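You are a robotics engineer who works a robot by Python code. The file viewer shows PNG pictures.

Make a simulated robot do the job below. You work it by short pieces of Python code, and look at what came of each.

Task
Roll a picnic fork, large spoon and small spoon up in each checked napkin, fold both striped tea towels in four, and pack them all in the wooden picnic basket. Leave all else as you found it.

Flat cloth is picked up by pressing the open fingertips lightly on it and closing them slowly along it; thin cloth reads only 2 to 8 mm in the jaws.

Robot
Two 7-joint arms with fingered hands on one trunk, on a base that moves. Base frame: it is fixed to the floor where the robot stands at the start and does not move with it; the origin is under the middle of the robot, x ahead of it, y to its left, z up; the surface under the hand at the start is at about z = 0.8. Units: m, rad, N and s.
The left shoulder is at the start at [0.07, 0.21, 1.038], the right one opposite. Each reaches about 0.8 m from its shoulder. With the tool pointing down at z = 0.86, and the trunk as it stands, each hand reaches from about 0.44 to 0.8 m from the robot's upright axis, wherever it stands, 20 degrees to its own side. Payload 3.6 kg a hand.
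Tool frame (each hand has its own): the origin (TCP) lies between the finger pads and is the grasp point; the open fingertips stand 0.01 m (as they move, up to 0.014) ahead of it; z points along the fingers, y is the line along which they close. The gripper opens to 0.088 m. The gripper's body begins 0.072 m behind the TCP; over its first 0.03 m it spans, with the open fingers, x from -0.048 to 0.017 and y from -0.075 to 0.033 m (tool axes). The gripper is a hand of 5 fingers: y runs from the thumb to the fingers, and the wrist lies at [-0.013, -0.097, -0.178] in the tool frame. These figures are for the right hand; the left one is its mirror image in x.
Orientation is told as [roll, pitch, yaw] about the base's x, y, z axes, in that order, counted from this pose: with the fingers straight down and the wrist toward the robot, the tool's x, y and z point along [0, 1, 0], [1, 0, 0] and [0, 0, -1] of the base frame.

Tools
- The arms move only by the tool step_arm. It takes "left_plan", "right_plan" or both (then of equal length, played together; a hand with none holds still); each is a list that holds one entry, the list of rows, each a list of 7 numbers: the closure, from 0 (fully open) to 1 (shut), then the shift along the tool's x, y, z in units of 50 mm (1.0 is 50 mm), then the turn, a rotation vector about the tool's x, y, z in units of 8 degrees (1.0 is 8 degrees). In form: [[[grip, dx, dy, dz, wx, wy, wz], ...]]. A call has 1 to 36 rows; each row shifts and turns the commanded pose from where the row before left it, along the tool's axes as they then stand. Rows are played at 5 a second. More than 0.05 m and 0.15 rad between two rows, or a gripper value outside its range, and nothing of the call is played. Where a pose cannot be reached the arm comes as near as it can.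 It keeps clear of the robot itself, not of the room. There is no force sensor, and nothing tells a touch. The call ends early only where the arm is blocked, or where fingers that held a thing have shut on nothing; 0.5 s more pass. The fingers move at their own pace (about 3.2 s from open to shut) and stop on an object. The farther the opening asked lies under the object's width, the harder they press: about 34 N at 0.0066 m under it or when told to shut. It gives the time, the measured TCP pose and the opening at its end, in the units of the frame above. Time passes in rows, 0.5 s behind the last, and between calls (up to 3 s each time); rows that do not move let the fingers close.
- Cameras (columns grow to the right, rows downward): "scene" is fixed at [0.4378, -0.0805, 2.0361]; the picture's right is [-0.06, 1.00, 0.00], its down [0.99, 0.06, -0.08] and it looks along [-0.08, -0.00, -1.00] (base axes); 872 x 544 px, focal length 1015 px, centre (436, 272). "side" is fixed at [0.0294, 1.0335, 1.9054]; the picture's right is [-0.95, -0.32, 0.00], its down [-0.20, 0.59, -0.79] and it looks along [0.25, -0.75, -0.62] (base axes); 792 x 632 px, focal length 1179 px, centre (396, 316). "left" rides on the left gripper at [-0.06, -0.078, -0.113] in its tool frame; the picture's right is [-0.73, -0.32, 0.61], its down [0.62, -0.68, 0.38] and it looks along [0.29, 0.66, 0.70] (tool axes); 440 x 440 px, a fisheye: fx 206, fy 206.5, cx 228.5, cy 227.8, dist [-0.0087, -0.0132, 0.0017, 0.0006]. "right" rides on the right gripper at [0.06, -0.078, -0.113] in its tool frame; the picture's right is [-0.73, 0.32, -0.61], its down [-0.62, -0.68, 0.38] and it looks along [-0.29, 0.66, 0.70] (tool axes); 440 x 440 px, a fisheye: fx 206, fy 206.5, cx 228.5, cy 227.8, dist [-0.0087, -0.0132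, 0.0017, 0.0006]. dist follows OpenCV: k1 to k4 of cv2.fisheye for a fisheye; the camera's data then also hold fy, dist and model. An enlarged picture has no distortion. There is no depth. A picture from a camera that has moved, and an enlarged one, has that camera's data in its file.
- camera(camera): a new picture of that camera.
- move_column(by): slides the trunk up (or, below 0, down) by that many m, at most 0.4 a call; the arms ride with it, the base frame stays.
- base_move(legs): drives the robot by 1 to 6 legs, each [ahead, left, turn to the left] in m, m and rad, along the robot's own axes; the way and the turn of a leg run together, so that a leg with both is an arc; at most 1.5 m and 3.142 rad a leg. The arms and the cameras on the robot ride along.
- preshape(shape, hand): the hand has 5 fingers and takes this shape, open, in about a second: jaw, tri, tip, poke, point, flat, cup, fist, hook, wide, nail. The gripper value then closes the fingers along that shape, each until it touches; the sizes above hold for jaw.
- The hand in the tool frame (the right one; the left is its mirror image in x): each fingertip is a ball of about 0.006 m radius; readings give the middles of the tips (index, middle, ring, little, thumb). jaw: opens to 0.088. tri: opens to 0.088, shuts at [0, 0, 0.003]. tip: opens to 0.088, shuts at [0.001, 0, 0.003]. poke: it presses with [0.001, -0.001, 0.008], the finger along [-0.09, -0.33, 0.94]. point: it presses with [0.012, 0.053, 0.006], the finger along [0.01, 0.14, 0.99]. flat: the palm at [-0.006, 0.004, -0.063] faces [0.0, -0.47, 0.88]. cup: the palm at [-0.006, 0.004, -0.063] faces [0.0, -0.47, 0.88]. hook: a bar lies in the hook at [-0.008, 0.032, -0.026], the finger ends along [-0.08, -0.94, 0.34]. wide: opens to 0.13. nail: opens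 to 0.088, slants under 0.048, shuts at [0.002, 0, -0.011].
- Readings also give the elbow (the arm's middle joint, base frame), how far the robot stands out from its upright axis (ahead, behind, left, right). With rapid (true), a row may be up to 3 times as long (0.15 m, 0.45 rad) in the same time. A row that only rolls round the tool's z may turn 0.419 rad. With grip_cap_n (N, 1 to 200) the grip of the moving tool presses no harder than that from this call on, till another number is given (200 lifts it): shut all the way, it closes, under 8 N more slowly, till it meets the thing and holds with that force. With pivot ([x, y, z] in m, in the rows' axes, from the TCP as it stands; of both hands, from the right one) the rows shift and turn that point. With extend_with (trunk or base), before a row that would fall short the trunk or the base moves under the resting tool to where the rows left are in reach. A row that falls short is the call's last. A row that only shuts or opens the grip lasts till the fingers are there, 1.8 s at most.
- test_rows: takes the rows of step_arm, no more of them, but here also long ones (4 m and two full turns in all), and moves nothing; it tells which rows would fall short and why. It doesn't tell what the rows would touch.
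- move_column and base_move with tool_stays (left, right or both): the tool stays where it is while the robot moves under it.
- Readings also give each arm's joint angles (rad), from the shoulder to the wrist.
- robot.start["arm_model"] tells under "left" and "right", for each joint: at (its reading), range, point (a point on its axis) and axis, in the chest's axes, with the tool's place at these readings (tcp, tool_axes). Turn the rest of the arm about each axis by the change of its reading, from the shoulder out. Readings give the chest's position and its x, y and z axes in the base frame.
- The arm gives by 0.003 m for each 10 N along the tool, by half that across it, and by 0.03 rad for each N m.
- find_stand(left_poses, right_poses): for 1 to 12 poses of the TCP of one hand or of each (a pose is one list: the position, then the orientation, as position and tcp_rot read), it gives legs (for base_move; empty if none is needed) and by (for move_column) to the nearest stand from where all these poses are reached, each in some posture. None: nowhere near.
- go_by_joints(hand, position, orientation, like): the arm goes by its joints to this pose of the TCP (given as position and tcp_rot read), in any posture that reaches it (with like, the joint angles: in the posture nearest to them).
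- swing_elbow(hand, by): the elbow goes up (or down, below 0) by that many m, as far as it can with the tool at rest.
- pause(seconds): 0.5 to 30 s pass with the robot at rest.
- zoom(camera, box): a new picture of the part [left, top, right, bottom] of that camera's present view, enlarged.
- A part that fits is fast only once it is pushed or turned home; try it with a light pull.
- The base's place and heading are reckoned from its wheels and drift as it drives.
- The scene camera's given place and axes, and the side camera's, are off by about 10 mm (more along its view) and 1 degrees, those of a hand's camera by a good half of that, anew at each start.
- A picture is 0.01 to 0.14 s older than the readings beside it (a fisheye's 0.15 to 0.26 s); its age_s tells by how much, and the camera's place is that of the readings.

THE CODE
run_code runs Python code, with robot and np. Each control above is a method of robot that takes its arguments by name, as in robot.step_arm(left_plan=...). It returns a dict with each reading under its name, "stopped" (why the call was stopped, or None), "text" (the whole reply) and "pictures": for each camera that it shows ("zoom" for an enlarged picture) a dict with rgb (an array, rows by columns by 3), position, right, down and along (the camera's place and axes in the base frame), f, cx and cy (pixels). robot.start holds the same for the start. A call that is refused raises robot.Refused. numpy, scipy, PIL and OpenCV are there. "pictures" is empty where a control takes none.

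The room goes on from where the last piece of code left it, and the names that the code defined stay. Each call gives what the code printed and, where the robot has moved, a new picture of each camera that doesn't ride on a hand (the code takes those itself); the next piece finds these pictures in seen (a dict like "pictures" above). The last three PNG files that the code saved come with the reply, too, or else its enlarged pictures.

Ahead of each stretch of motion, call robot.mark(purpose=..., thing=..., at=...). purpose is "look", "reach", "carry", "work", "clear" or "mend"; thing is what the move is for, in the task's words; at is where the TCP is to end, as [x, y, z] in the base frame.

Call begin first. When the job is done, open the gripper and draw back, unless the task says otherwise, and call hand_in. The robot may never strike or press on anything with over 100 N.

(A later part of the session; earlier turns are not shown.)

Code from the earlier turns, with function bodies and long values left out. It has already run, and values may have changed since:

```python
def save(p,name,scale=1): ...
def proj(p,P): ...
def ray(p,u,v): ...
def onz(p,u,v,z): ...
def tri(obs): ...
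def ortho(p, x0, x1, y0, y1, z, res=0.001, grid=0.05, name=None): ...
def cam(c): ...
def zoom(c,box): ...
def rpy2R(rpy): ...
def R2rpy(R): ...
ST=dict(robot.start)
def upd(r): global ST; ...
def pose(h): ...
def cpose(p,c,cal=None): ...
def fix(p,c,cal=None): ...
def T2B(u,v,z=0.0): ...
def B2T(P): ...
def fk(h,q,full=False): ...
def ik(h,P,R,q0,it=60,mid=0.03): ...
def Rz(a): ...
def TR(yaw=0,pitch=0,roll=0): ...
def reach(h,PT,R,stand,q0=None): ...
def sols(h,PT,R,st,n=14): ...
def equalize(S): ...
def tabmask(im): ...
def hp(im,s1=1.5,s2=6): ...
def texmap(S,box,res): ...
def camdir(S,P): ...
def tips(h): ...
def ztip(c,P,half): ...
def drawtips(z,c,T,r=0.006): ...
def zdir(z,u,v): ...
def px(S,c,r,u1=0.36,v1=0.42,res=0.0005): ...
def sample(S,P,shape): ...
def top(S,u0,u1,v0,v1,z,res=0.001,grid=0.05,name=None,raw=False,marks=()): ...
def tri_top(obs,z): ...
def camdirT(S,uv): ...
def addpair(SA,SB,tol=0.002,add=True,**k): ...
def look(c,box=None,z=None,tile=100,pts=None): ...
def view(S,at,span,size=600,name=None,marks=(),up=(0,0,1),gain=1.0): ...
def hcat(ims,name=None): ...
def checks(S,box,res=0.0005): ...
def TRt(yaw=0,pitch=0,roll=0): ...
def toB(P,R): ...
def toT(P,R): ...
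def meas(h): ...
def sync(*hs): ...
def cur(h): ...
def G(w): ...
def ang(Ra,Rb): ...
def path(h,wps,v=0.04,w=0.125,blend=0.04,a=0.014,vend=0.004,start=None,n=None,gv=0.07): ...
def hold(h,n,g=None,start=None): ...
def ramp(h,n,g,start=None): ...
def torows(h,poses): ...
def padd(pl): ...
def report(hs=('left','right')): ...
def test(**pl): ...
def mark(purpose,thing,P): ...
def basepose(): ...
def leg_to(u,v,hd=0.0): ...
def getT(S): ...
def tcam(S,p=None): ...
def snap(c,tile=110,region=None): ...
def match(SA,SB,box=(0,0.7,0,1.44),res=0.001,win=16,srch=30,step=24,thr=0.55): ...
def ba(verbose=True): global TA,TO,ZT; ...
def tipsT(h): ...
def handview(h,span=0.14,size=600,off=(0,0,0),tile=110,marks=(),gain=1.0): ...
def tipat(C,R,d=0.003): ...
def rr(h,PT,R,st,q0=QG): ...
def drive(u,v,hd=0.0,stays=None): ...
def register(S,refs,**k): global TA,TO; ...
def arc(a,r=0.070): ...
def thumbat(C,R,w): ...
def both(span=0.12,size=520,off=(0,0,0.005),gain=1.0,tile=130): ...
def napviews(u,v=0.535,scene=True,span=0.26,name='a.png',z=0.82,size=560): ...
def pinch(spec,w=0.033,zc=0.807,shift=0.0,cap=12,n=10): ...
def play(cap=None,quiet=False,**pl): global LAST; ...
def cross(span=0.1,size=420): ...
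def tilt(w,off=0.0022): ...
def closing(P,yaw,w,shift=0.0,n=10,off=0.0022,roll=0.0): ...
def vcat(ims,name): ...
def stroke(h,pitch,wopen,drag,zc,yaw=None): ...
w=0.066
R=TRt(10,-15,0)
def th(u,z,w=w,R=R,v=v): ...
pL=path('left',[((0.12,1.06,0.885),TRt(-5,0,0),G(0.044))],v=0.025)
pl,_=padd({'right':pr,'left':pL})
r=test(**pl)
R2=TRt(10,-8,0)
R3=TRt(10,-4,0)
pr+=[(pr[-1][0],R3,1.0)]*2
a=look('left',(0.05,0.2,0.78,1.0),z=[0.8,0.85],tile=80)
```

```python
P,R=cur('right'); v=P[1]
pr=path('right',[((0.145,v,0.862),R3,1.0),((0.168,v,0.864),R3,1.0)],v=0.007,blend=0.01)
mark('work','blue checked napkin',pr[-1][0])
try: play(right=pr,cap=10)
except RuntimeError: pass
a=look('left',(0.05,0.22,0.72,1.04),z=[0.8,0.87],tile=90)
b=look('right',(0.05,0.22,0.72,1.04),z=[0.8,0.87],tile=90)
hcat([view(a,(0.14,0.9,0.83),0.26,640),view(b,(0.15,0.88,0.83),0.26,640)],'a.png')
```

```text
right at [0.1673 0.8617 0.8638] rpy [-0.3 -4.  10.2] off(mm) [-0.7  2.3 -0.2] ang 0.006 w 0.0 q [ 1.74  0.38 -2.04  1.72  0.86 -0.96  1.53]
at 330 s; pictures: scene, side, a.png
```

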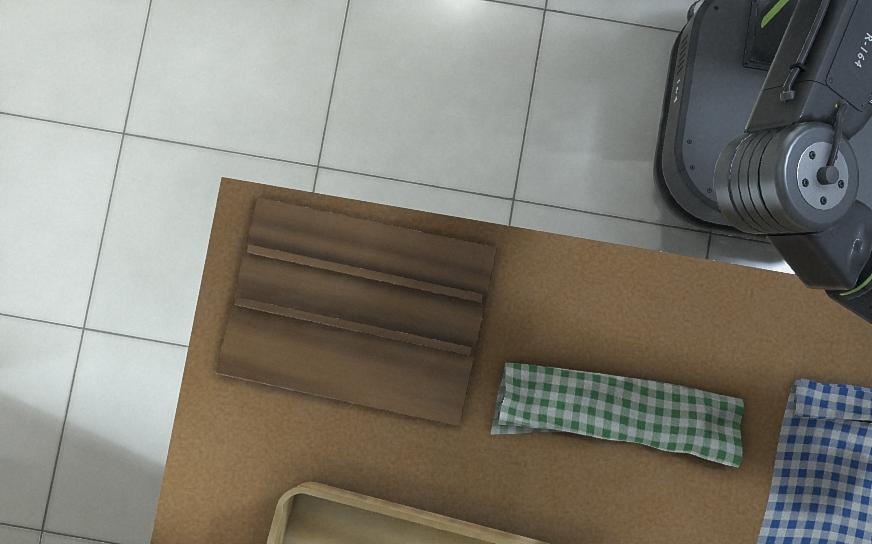

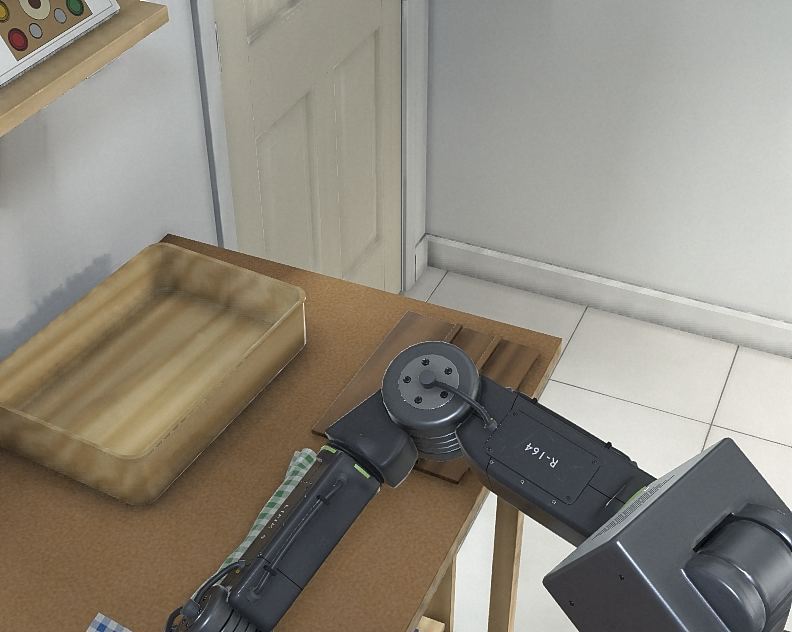

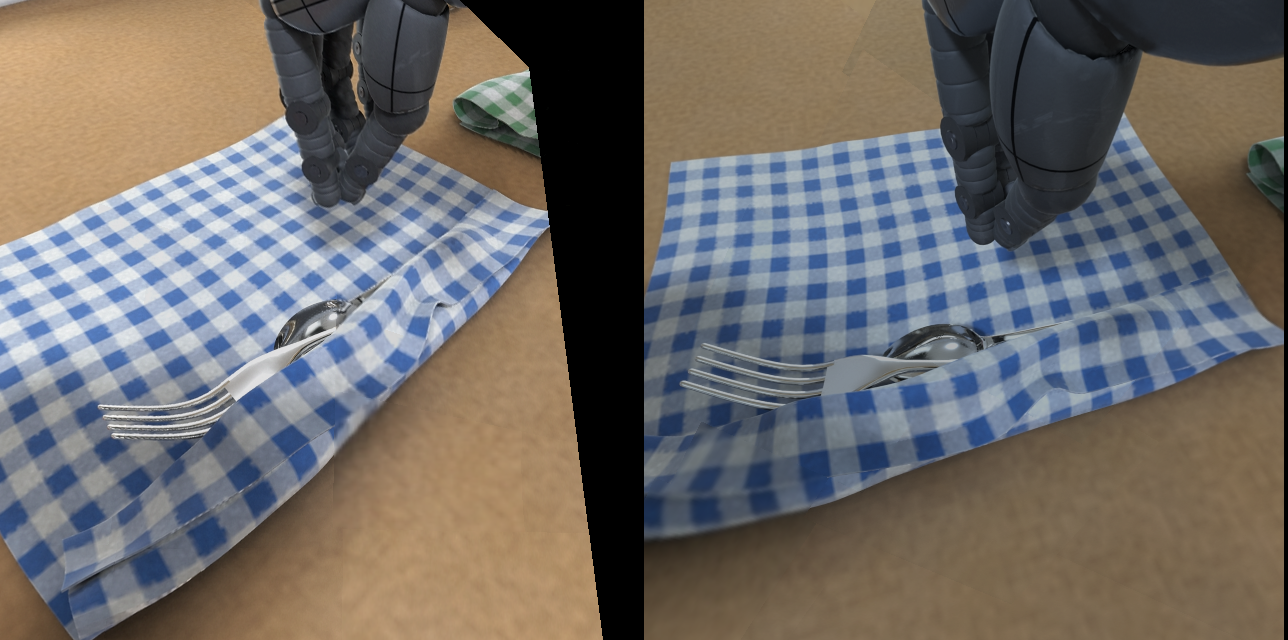

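```python
w=0.056; v=0.850
R=TRt(10,-12,0); R2=TRt(10,-5,0); R3=TRt(10,-2,0)
def th(u,z,w,R,v=v): return thumbat(np.array([u,v,z]),R,w)
pr=path('right',[(th(0.10,0.852,0.04,R),R,G(0.04)),(th(0.080,0.838,w,R),R,G(w)),(th(0.082,0.813,w,R),R,G(w),0.01),(th(0.098,0.814,w,R),R,G(w),0.005),(th(0.106,0.822,0.04,R2),R2,G(0.04),0.004)],v=0.02,blend=0.008,gv=0.09)
r=test(right=pr)
mark('mend','blue checked napkin',pr[-1][0])
play(right=pr,cap=10)
a=look('left',(0.05,0.2,0.78,1.0),z=[0.8,0.85],tile=80)
hcat([view(a,(0.12,0.86,0.825),0.13,640),handview('right',span=0.14,size=640,off=(0,-0.01,0))[0]],'a.png')
print(np.round(tipsT('right'),4))
```

```text
test n=19: every row is in reach
right fingertips at the last pose, as now bent (base frame): [[0.455, 0.486, 0.824], [0.457, 0.471, 0.823], [0.457, 0.457, 0.827], [0.459, 0.444, 0.837], [0.45, 0.477, 0.824]]
right at [0.1306 0.8565 0.8273] rpy [-0.2 -5.1 10. ] off(mm) [-0.7  2.   0.5] ang 0.003 w 0.0389 q [ 1.66  0.41 -2.08  1.85  0.67 -1.03  1.7 ]
[[0.154  0.8652 0.8267]
 [0.1583 0.8515 0.8259]
 [0.1611 0.838  0.83  ]
 [0.1637 0.8258 0.8401]
 [0.1047 0.8521 0.822 ]]
at 334 s; pictures: scene, side, a.png
```

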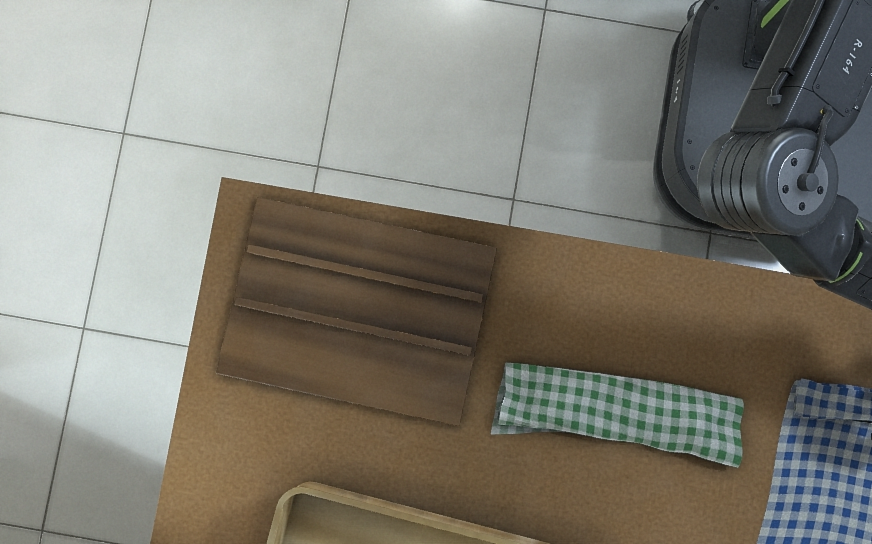

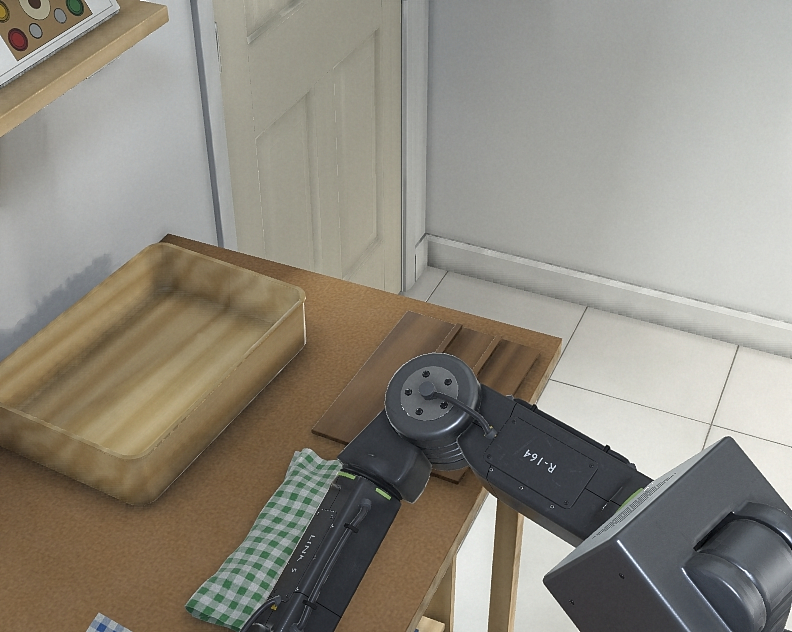

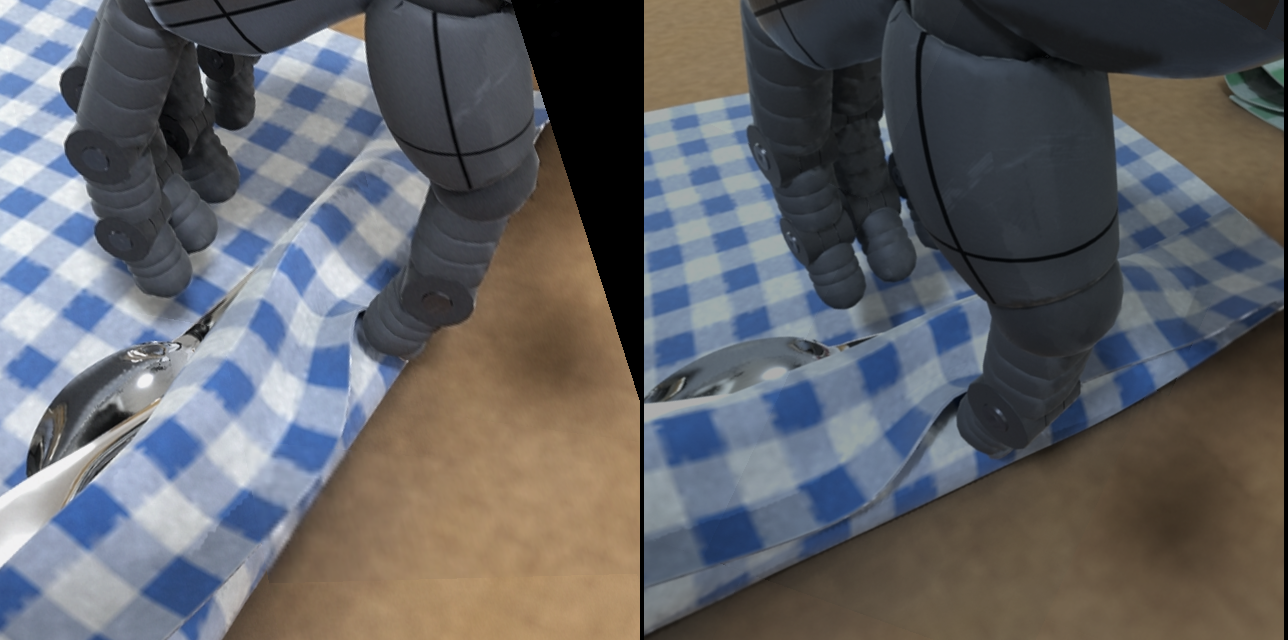

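```python
pr=path('right',[(th(0.122,0.8245,0.005,R3),R3,G(0.005),0.003)],v=0.003,gv=0.05)
pr+=[(pr[-1][0],R3,1.0)]*2
mark('mend','blue checked napkin',pr[-1][0])
try: play(right=pr,cap=10)
except RuntimeError: pass
a=look('left',(0.05,0.2,0.78,1.0),z=[0.8,0.85],tile=80)
hcat([view(a,(0.12,0.86,0.825),0.13,640),handview('right',span=0.14,size=640,off=(0,0,0))[0]],'a.png')
```

```text
right at [0.1294 0.854  0.8278] rpy [-0.3 -1.9 10.2] off(mm) [-0.9  2.6  0.5] ang 0.006 w 0.0078 q [ 1.68  0.41 -2.07  1.83  0.77 -1.01  1.63]
at 337 s; pictures: scene, side, a.png
```

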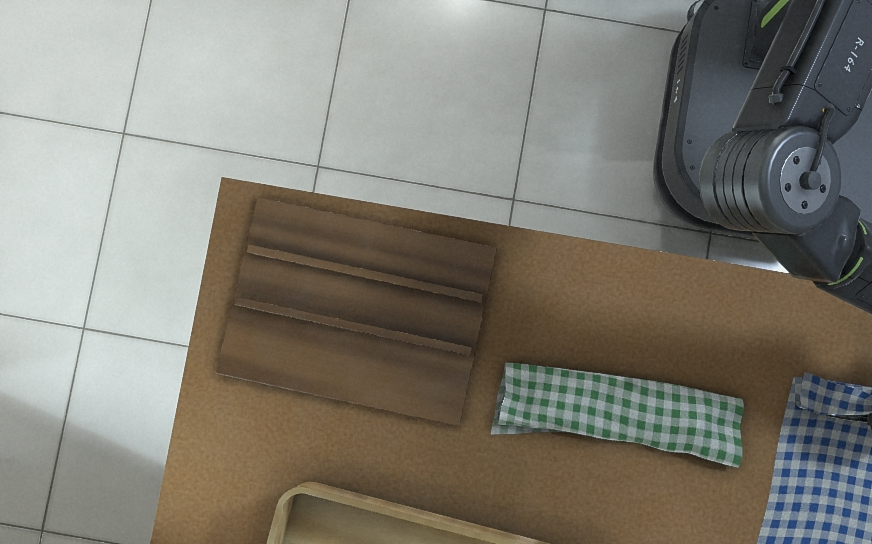

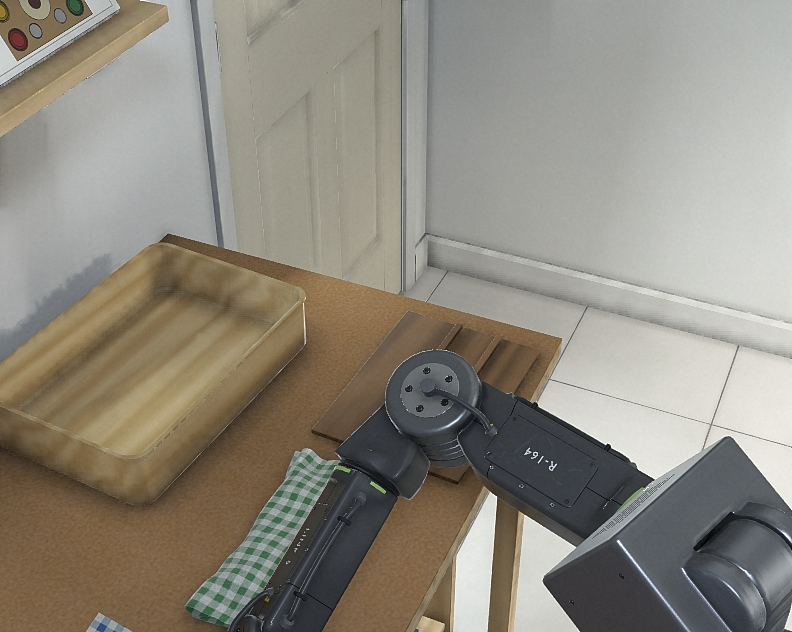

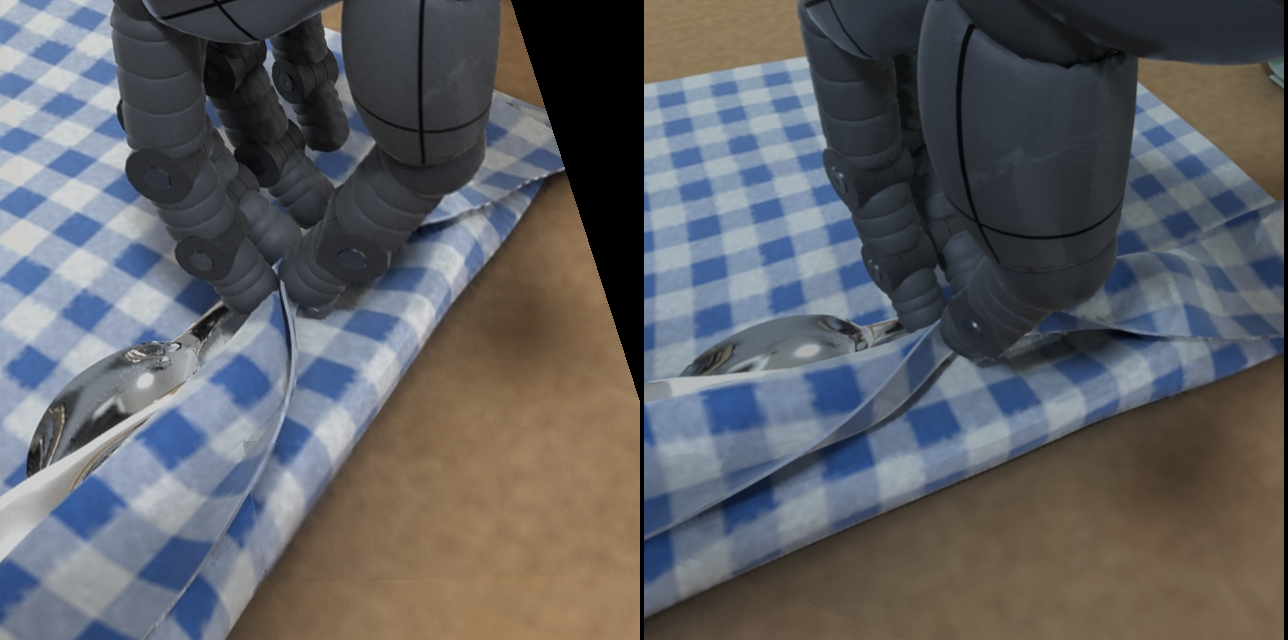

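```python
P,R=cur('right'); v=P[1]
pr=path('right',[((0.133,v,0.856),R3,1.0),((0.160,v+0.004,0.862),R3,1.0)],v=0.007,blend=0.01)
mark('work','blue checked napkin',pr[-1][0])
try: play(right=pr,cap=10)
except RuntimeError: pass
a=look('left',(0.05,0.22,0.72,1.04),z=[0.8,0.87],tile=90)
b=look('right',(0.05,0.22,0.72,1.04),z=[0.8,0.87],tile=90)
hcat([view(a,(0.14,0.9,0.83),0.26,640),view(b,(0.15,0.88,0.83),0.26,640)],'a.png')
```

```text
right at [0.1586 0.8579 0.8621] rpy [-0.3 -1.9 10.2] off(mm) [-1.4  2.4  0.1] ang 0.006 w 0.0039 q [ 1.74  0.39 -2.04  1.74  0.91 -0.97  1.51]
at 339 s; pictures: scene, side, a.png
```

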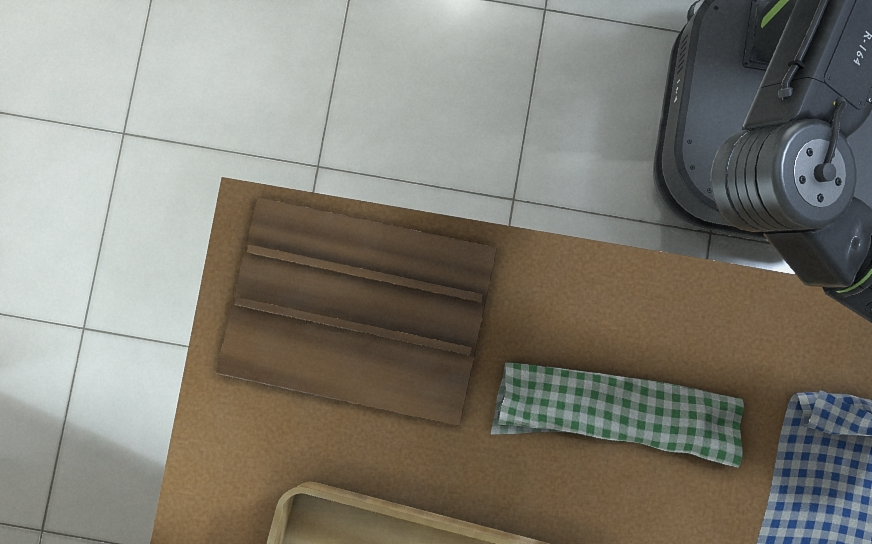

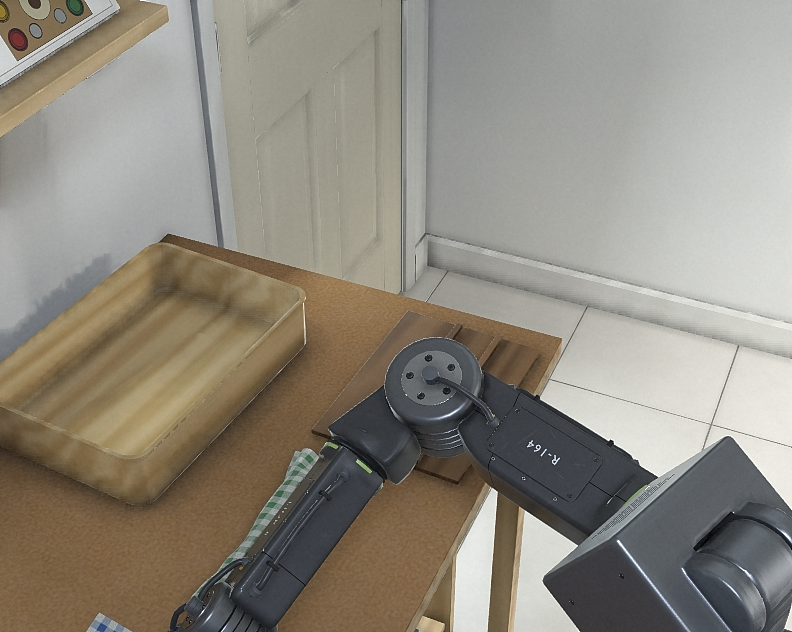

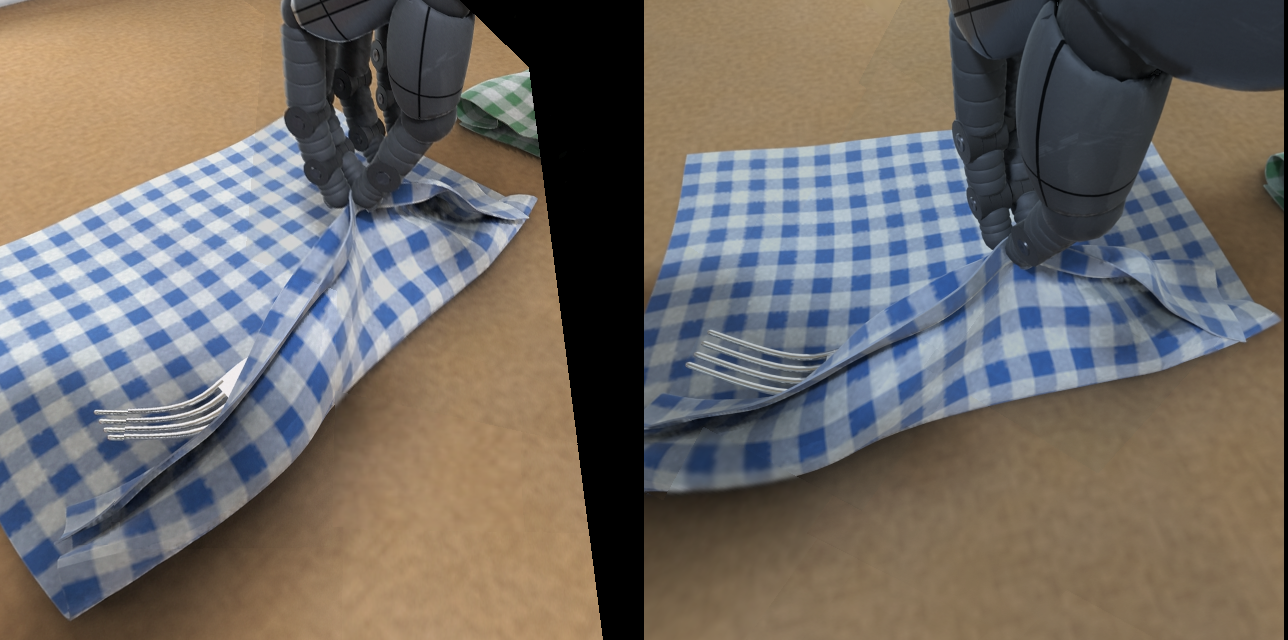

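```python
ia=top(a,0.07,0.22,0.88,1.06,0.815,res=0.00025,grid=0.01); ib=top(b,0.07,0.22,0.88,1.06,0.815,res=0.00025,grid=0.01)
hcat([ia,ib],'a.png')
hcat([view(a,(0.135,0.99,0.815),0.1,640),view(b,(0.135,0.99,0.815),0.1,640)],'b.png')
print(tcam(a)['position'],tcam(b)['position'])
```

```text
[0.033 1.008 0.995] [0.0663 0.8982 0.9728]
at 339 s; pictures: a.png, b.png
```

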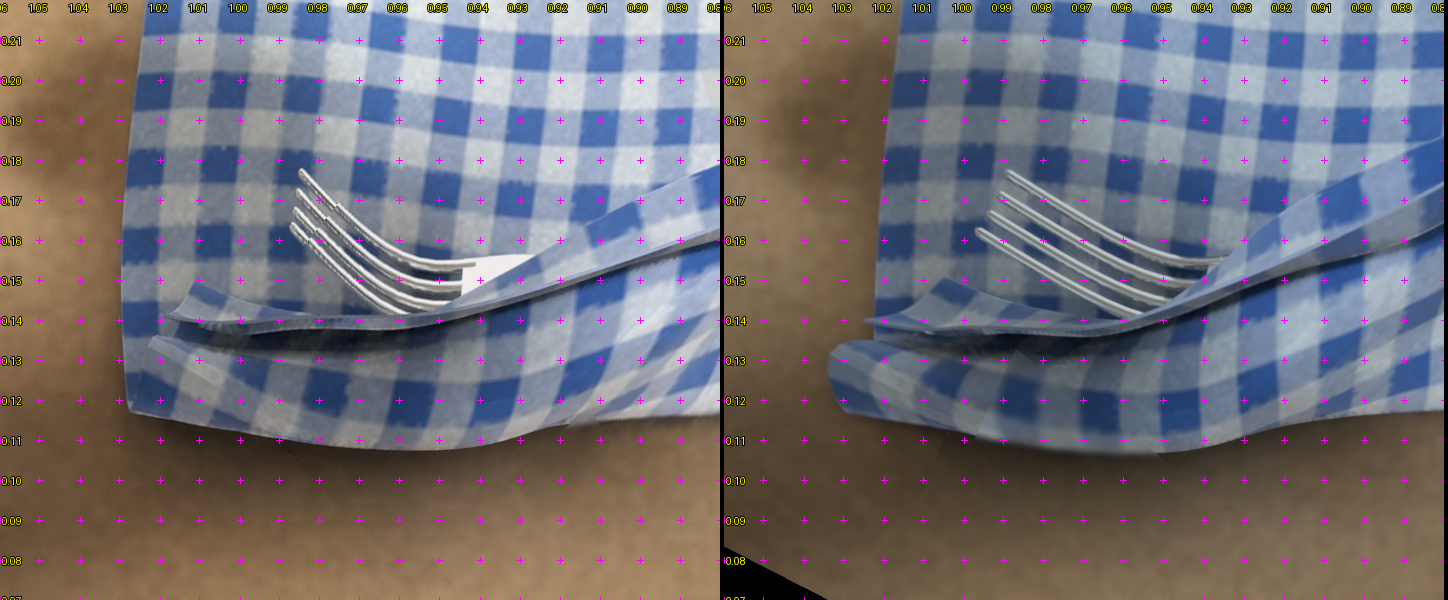

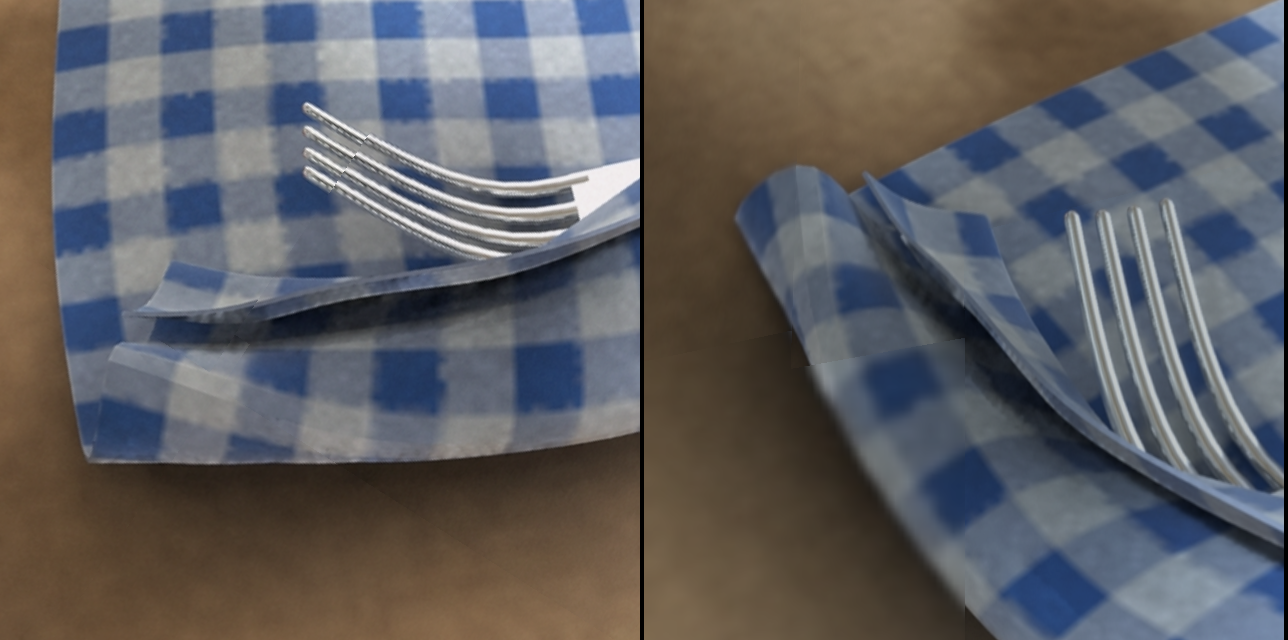

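```python
wl=0.030; RL=TRt(-4,4,0)
PL=thumbat(np.array([0.1245,1.007,0.8185]),RL,wl)
pL=path('left',[(PL+[0,0.012,0.04],RL,G(wl)),(PL+[0,0,0.02],RL,G(wl)),(PL,RL,G(wl),0.005)],v=0.02,blend=0.01)
r=test(left=pL)
if 'every row' in r['text']:
    mark('reach','blue checked napkin',PL)
    play(left=pL,cap=10)
    b=look('right',(0.09,0.2,0.94,1.05),z=[0.8,0.85],tile=70)
    hcat([handview('left',span=0.11,size=640)[0],view(b,(0.14,1.0,0.82),0.11,640)],'a.png')
    print(np.round(tipsT('left'),4))
```

```text
test n=9: every row is in reach
left fingertips at the last pose, as now bent (base frame): [[0.511, 0.617, 0.815], [0.514, 0.631, 0.815], [0.516, 0.645, 0.818], [0.521, 0.656, 0.828], [0.456, 0.633, 0.82]]
left at [0.1451 1.0071 0.82  ] rpy [-0.2  4.  -4.2] off(mm) [-0.5  1.6  0.5] ang 0.004 w 0.0286 q [ 1.72  0.61 -2.14  1.79  0.93 -0.88  1.44]
[[0.1652 1.0009 0.8156]
 [0.1666 1.0141 0.816 ]
 [0.1677 1.0283 0.8182]
 [0.1719 1.0403 0.8286]
 [0.1234 1.0084 0.8186]]
at 342 s; pictures: scene, side, a.png
```

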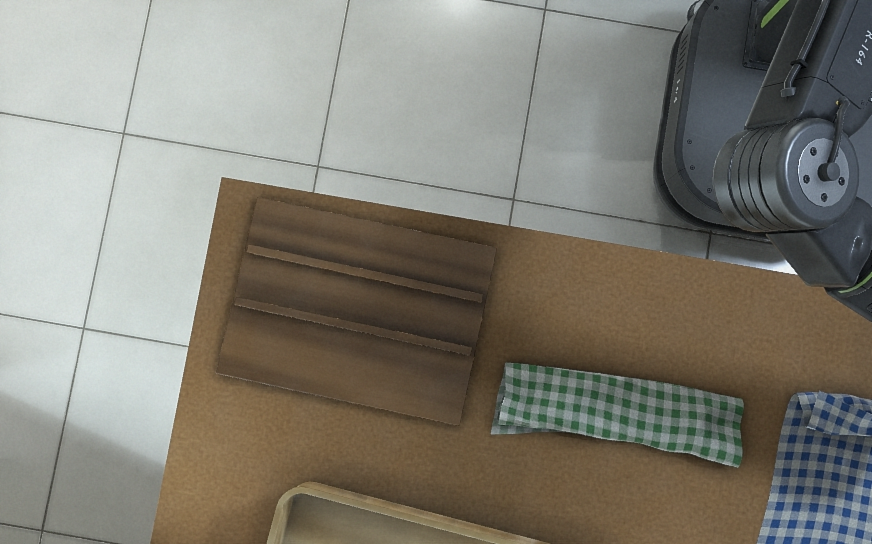

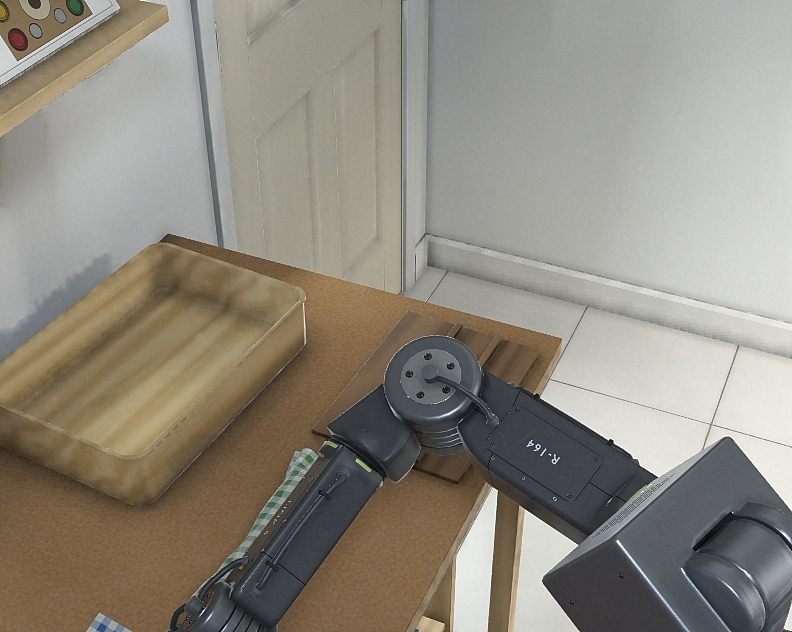

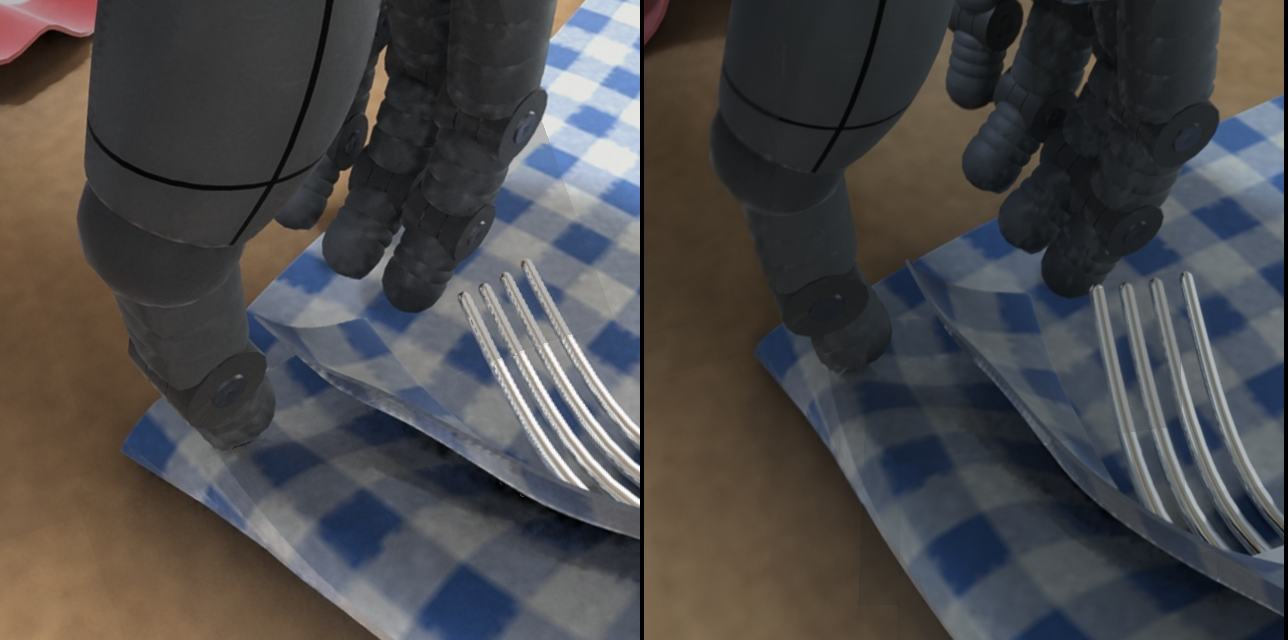

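```python
P,R=cur('left'); R2=TRt(-4,0,0)
pL=path('left',[((0.149,P[1],0.819),R2,G(0.004),0.003)],v=0.003,gv=0.045)
pL+=[(pL[-1][0],R2,1.0)]*2
mark('work','blue checked napkin',pL[-1][0])
try: play(left=pL,cap=8)
except RuntimeError: pass
if ST['left_width']>0.0005:
    Pr,Rr=cur('right')
    pl={'left':path('left',[((0.148,P[1],0.848),R2,1.0),((0.175,P[1]+0.002,0.852),R2,1.0)],v=0.008,blend=0.012),
        'right':path('right',[((0.178,Pr[1],0.858),Rr,1.0)],v=0.004)}
    pl,_=padd(pl); mark('work','blue checked napkin',pl['left'][-1][0]); play(**pl,cap=8)
a=look('left',(0.08,0.25,0.72,1.04),z=[0.8,0.87],tile=90)
b=look('right',(0.08,0.25,0.72,1.04),z=[0.8,0.87],tile=90)
hcat([view(a,(0.15,0.9,0.83),0.26,640),view(b,(0.15,0.92,0.83),0.26,640)],'a.png')
```

```text
left at [0.1485 1.0064 0.8193] rpy [-0.3  0.1 -4.3] off(mm) [-0.5  0.9  0.3] ang 0.007 w 0.0 q [ 1.7   0.62 -2.13  1.82  0.8  -0.89  1.52]
at 345 s; pictures: scene, side, a.png
```

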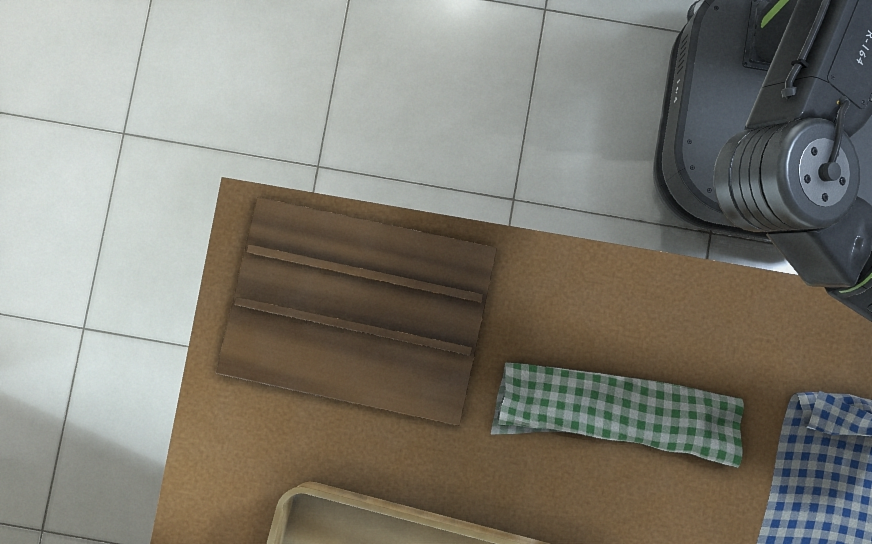

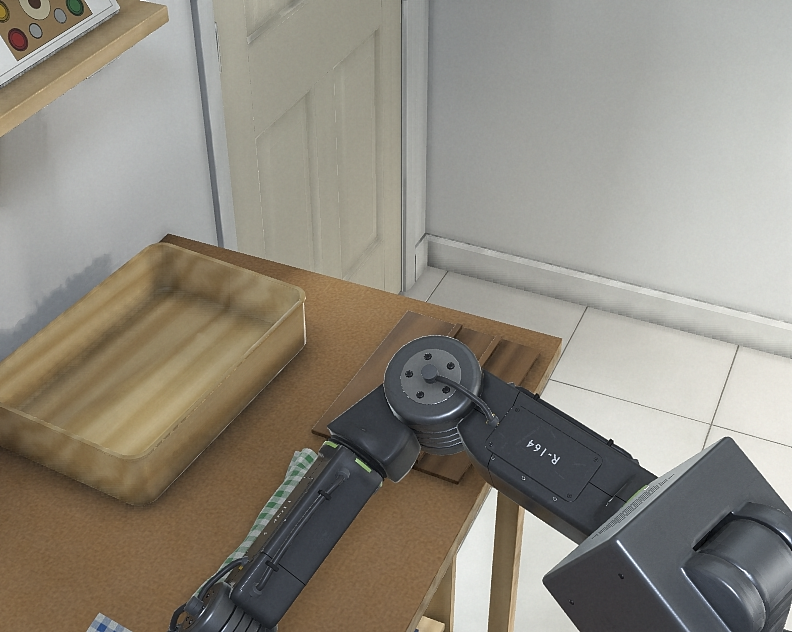

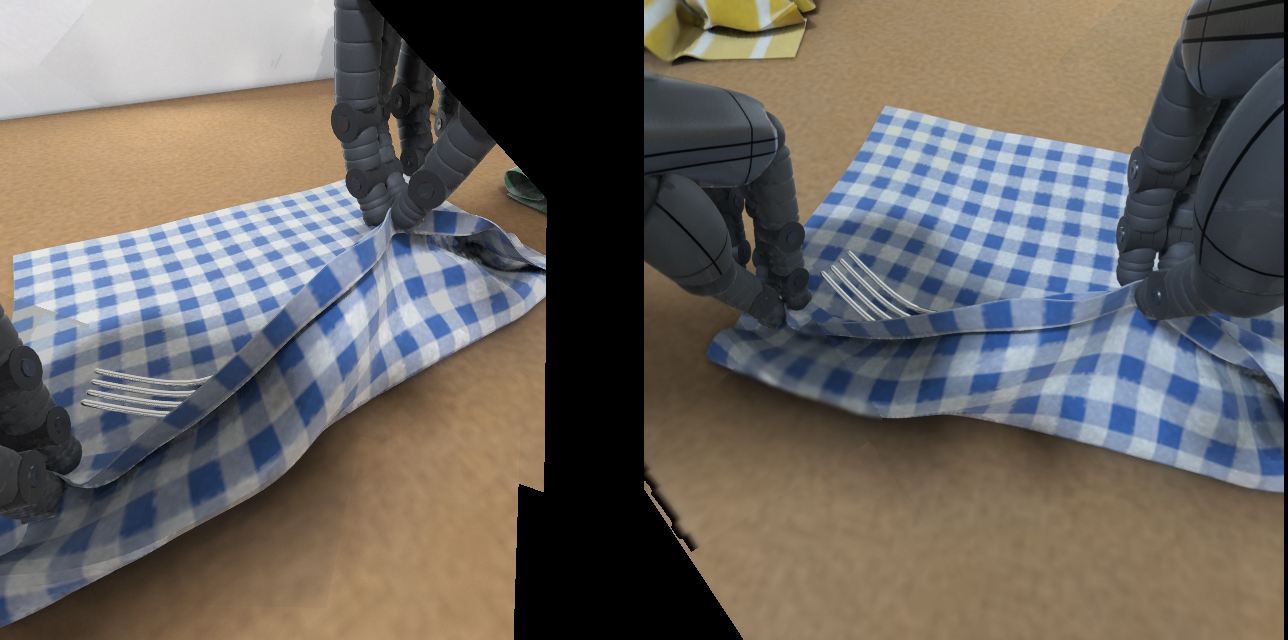

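```python
P,R=cur('left'); Pr,Rr=cur('right')
pl={'left':path('left',[((0.146,P[1],0.846),R,1.0),((0.172,P[1]+0.002,0.851),R,1.0)],v=0.008,blend=0.012),
    'right':path('right',[((0.176,Pr[1],0.858),Rr,1.0)],v=0.003)}
pl,_=padd(pl); mark('work','blue checked napkin',pl['left'][-1][0]); play(**pl,cap=8)
a=look('left',(0.08,0.25,0.72,1.04),z=[0.8,0.87],tile=90)
b=look('right',(0.08,0.25,0.72,1.04),z=[0.8,0.87],tile=90)
hcat([view(a,(0.15,0.9,0.83),0.26,640),view(b,(0.15,0.92,0.83),0.26,640)],'a.png')
```

```text
left at [0.1706 1.0083 0.8509] rpy [-0.3  0.2 -4.3] off(mm) [-1.4  0.8 -0.1] ang 0.008 w 0.0 q [ 1.75  0.62 -2.1   1.76  0.94 -0.88  1.4 ]
right at [0.1746 0.8568 0.8577] rpy [-0.3 -1.9 10.2] off(mm) [-1.4  1.3 -0.3] ang 0.006 w 0.002 q [ 1.74  0.37 -2.06  1.67  0.93 -0.93  1.48]
at 347 s; pictures: scene, side, a.png
```

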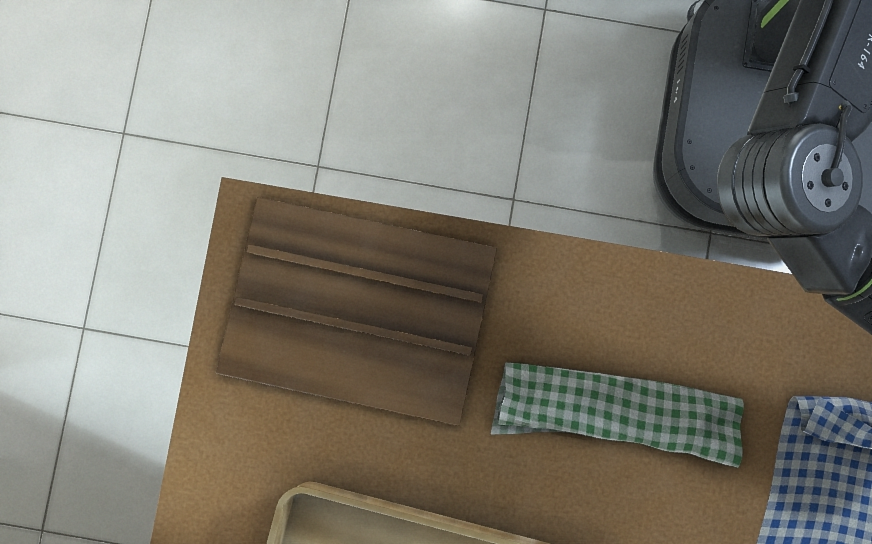

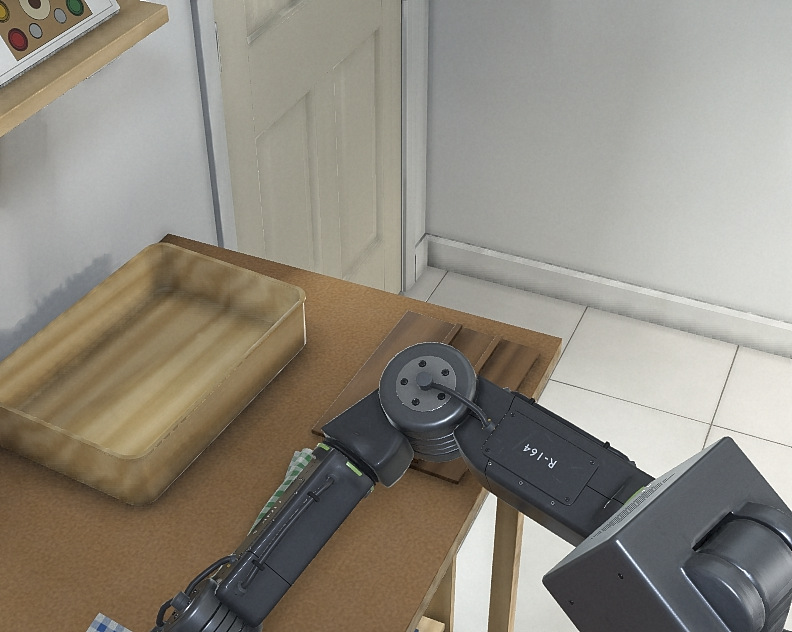

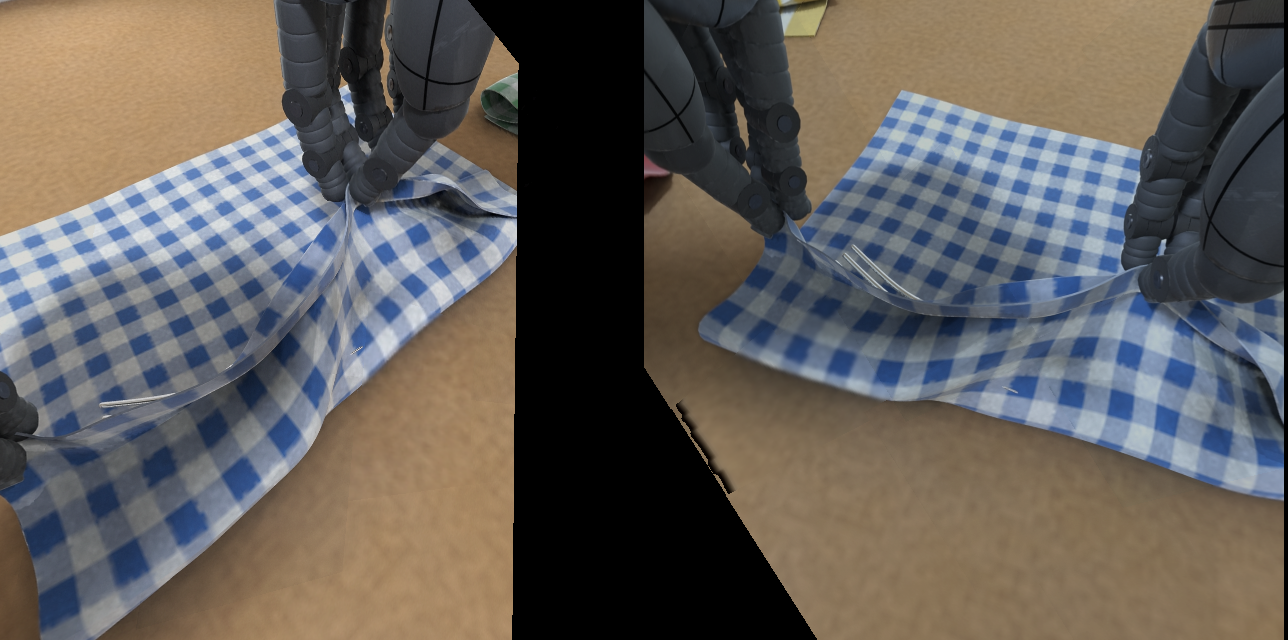

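```python
P,R=cur('left'); Pr,Rr=cur('right')
pl={'left':path('left',[((0.180,P[1]+0.004,0.858),R,1.0),((0.198,P[1]+0.004,0.846),R,1.0)],v=0.006,blend=0.01),
    'right':path('right',[((0.182,Pr[1]-0.014,0.856),Rr,1.0),((0.196,Pr[1]-0.016,0.844),Rr,1.0)],v=0.006,blend=0.01)}
pl,_=padd(pl); mark('work','blue checked napkin',pl['left'][-1][0]); play(**pl,cap=8)
a=look('left',(0.08,0.25,0.72,1.04),z=[0.8,0.87],tile=90)
b=look('right',(0.08,0.25,0.72,1.04),z=[0.8,0.87],tile=90)
hcat([view(a,(0.16,0.88,0.83),0.26,640),view(b,(0.16,0.92,0.83),0.26,640)],'a.png')
```

```text
left at [0.1965 1.0118 0.8466] rpy [-0.4  0.2 -4.2] off(mm) [-1.5  0.3  0.6] ang 0.009 w 0.0 q [ 1.74  0.57 -2.11  1.64  0.99 -0.82  1.33]
right at [0.195  0.8414 0.8441] rpy [-0.3 -1.9 10.2] off(mm) [-1.   1.9  0.1] ang 0.006 w 0.002 q [ 1.7   0.38 -2.07  1.58  0.94 -0.87  1.41]
at 349 s; pictures: scene, side, a.png
```

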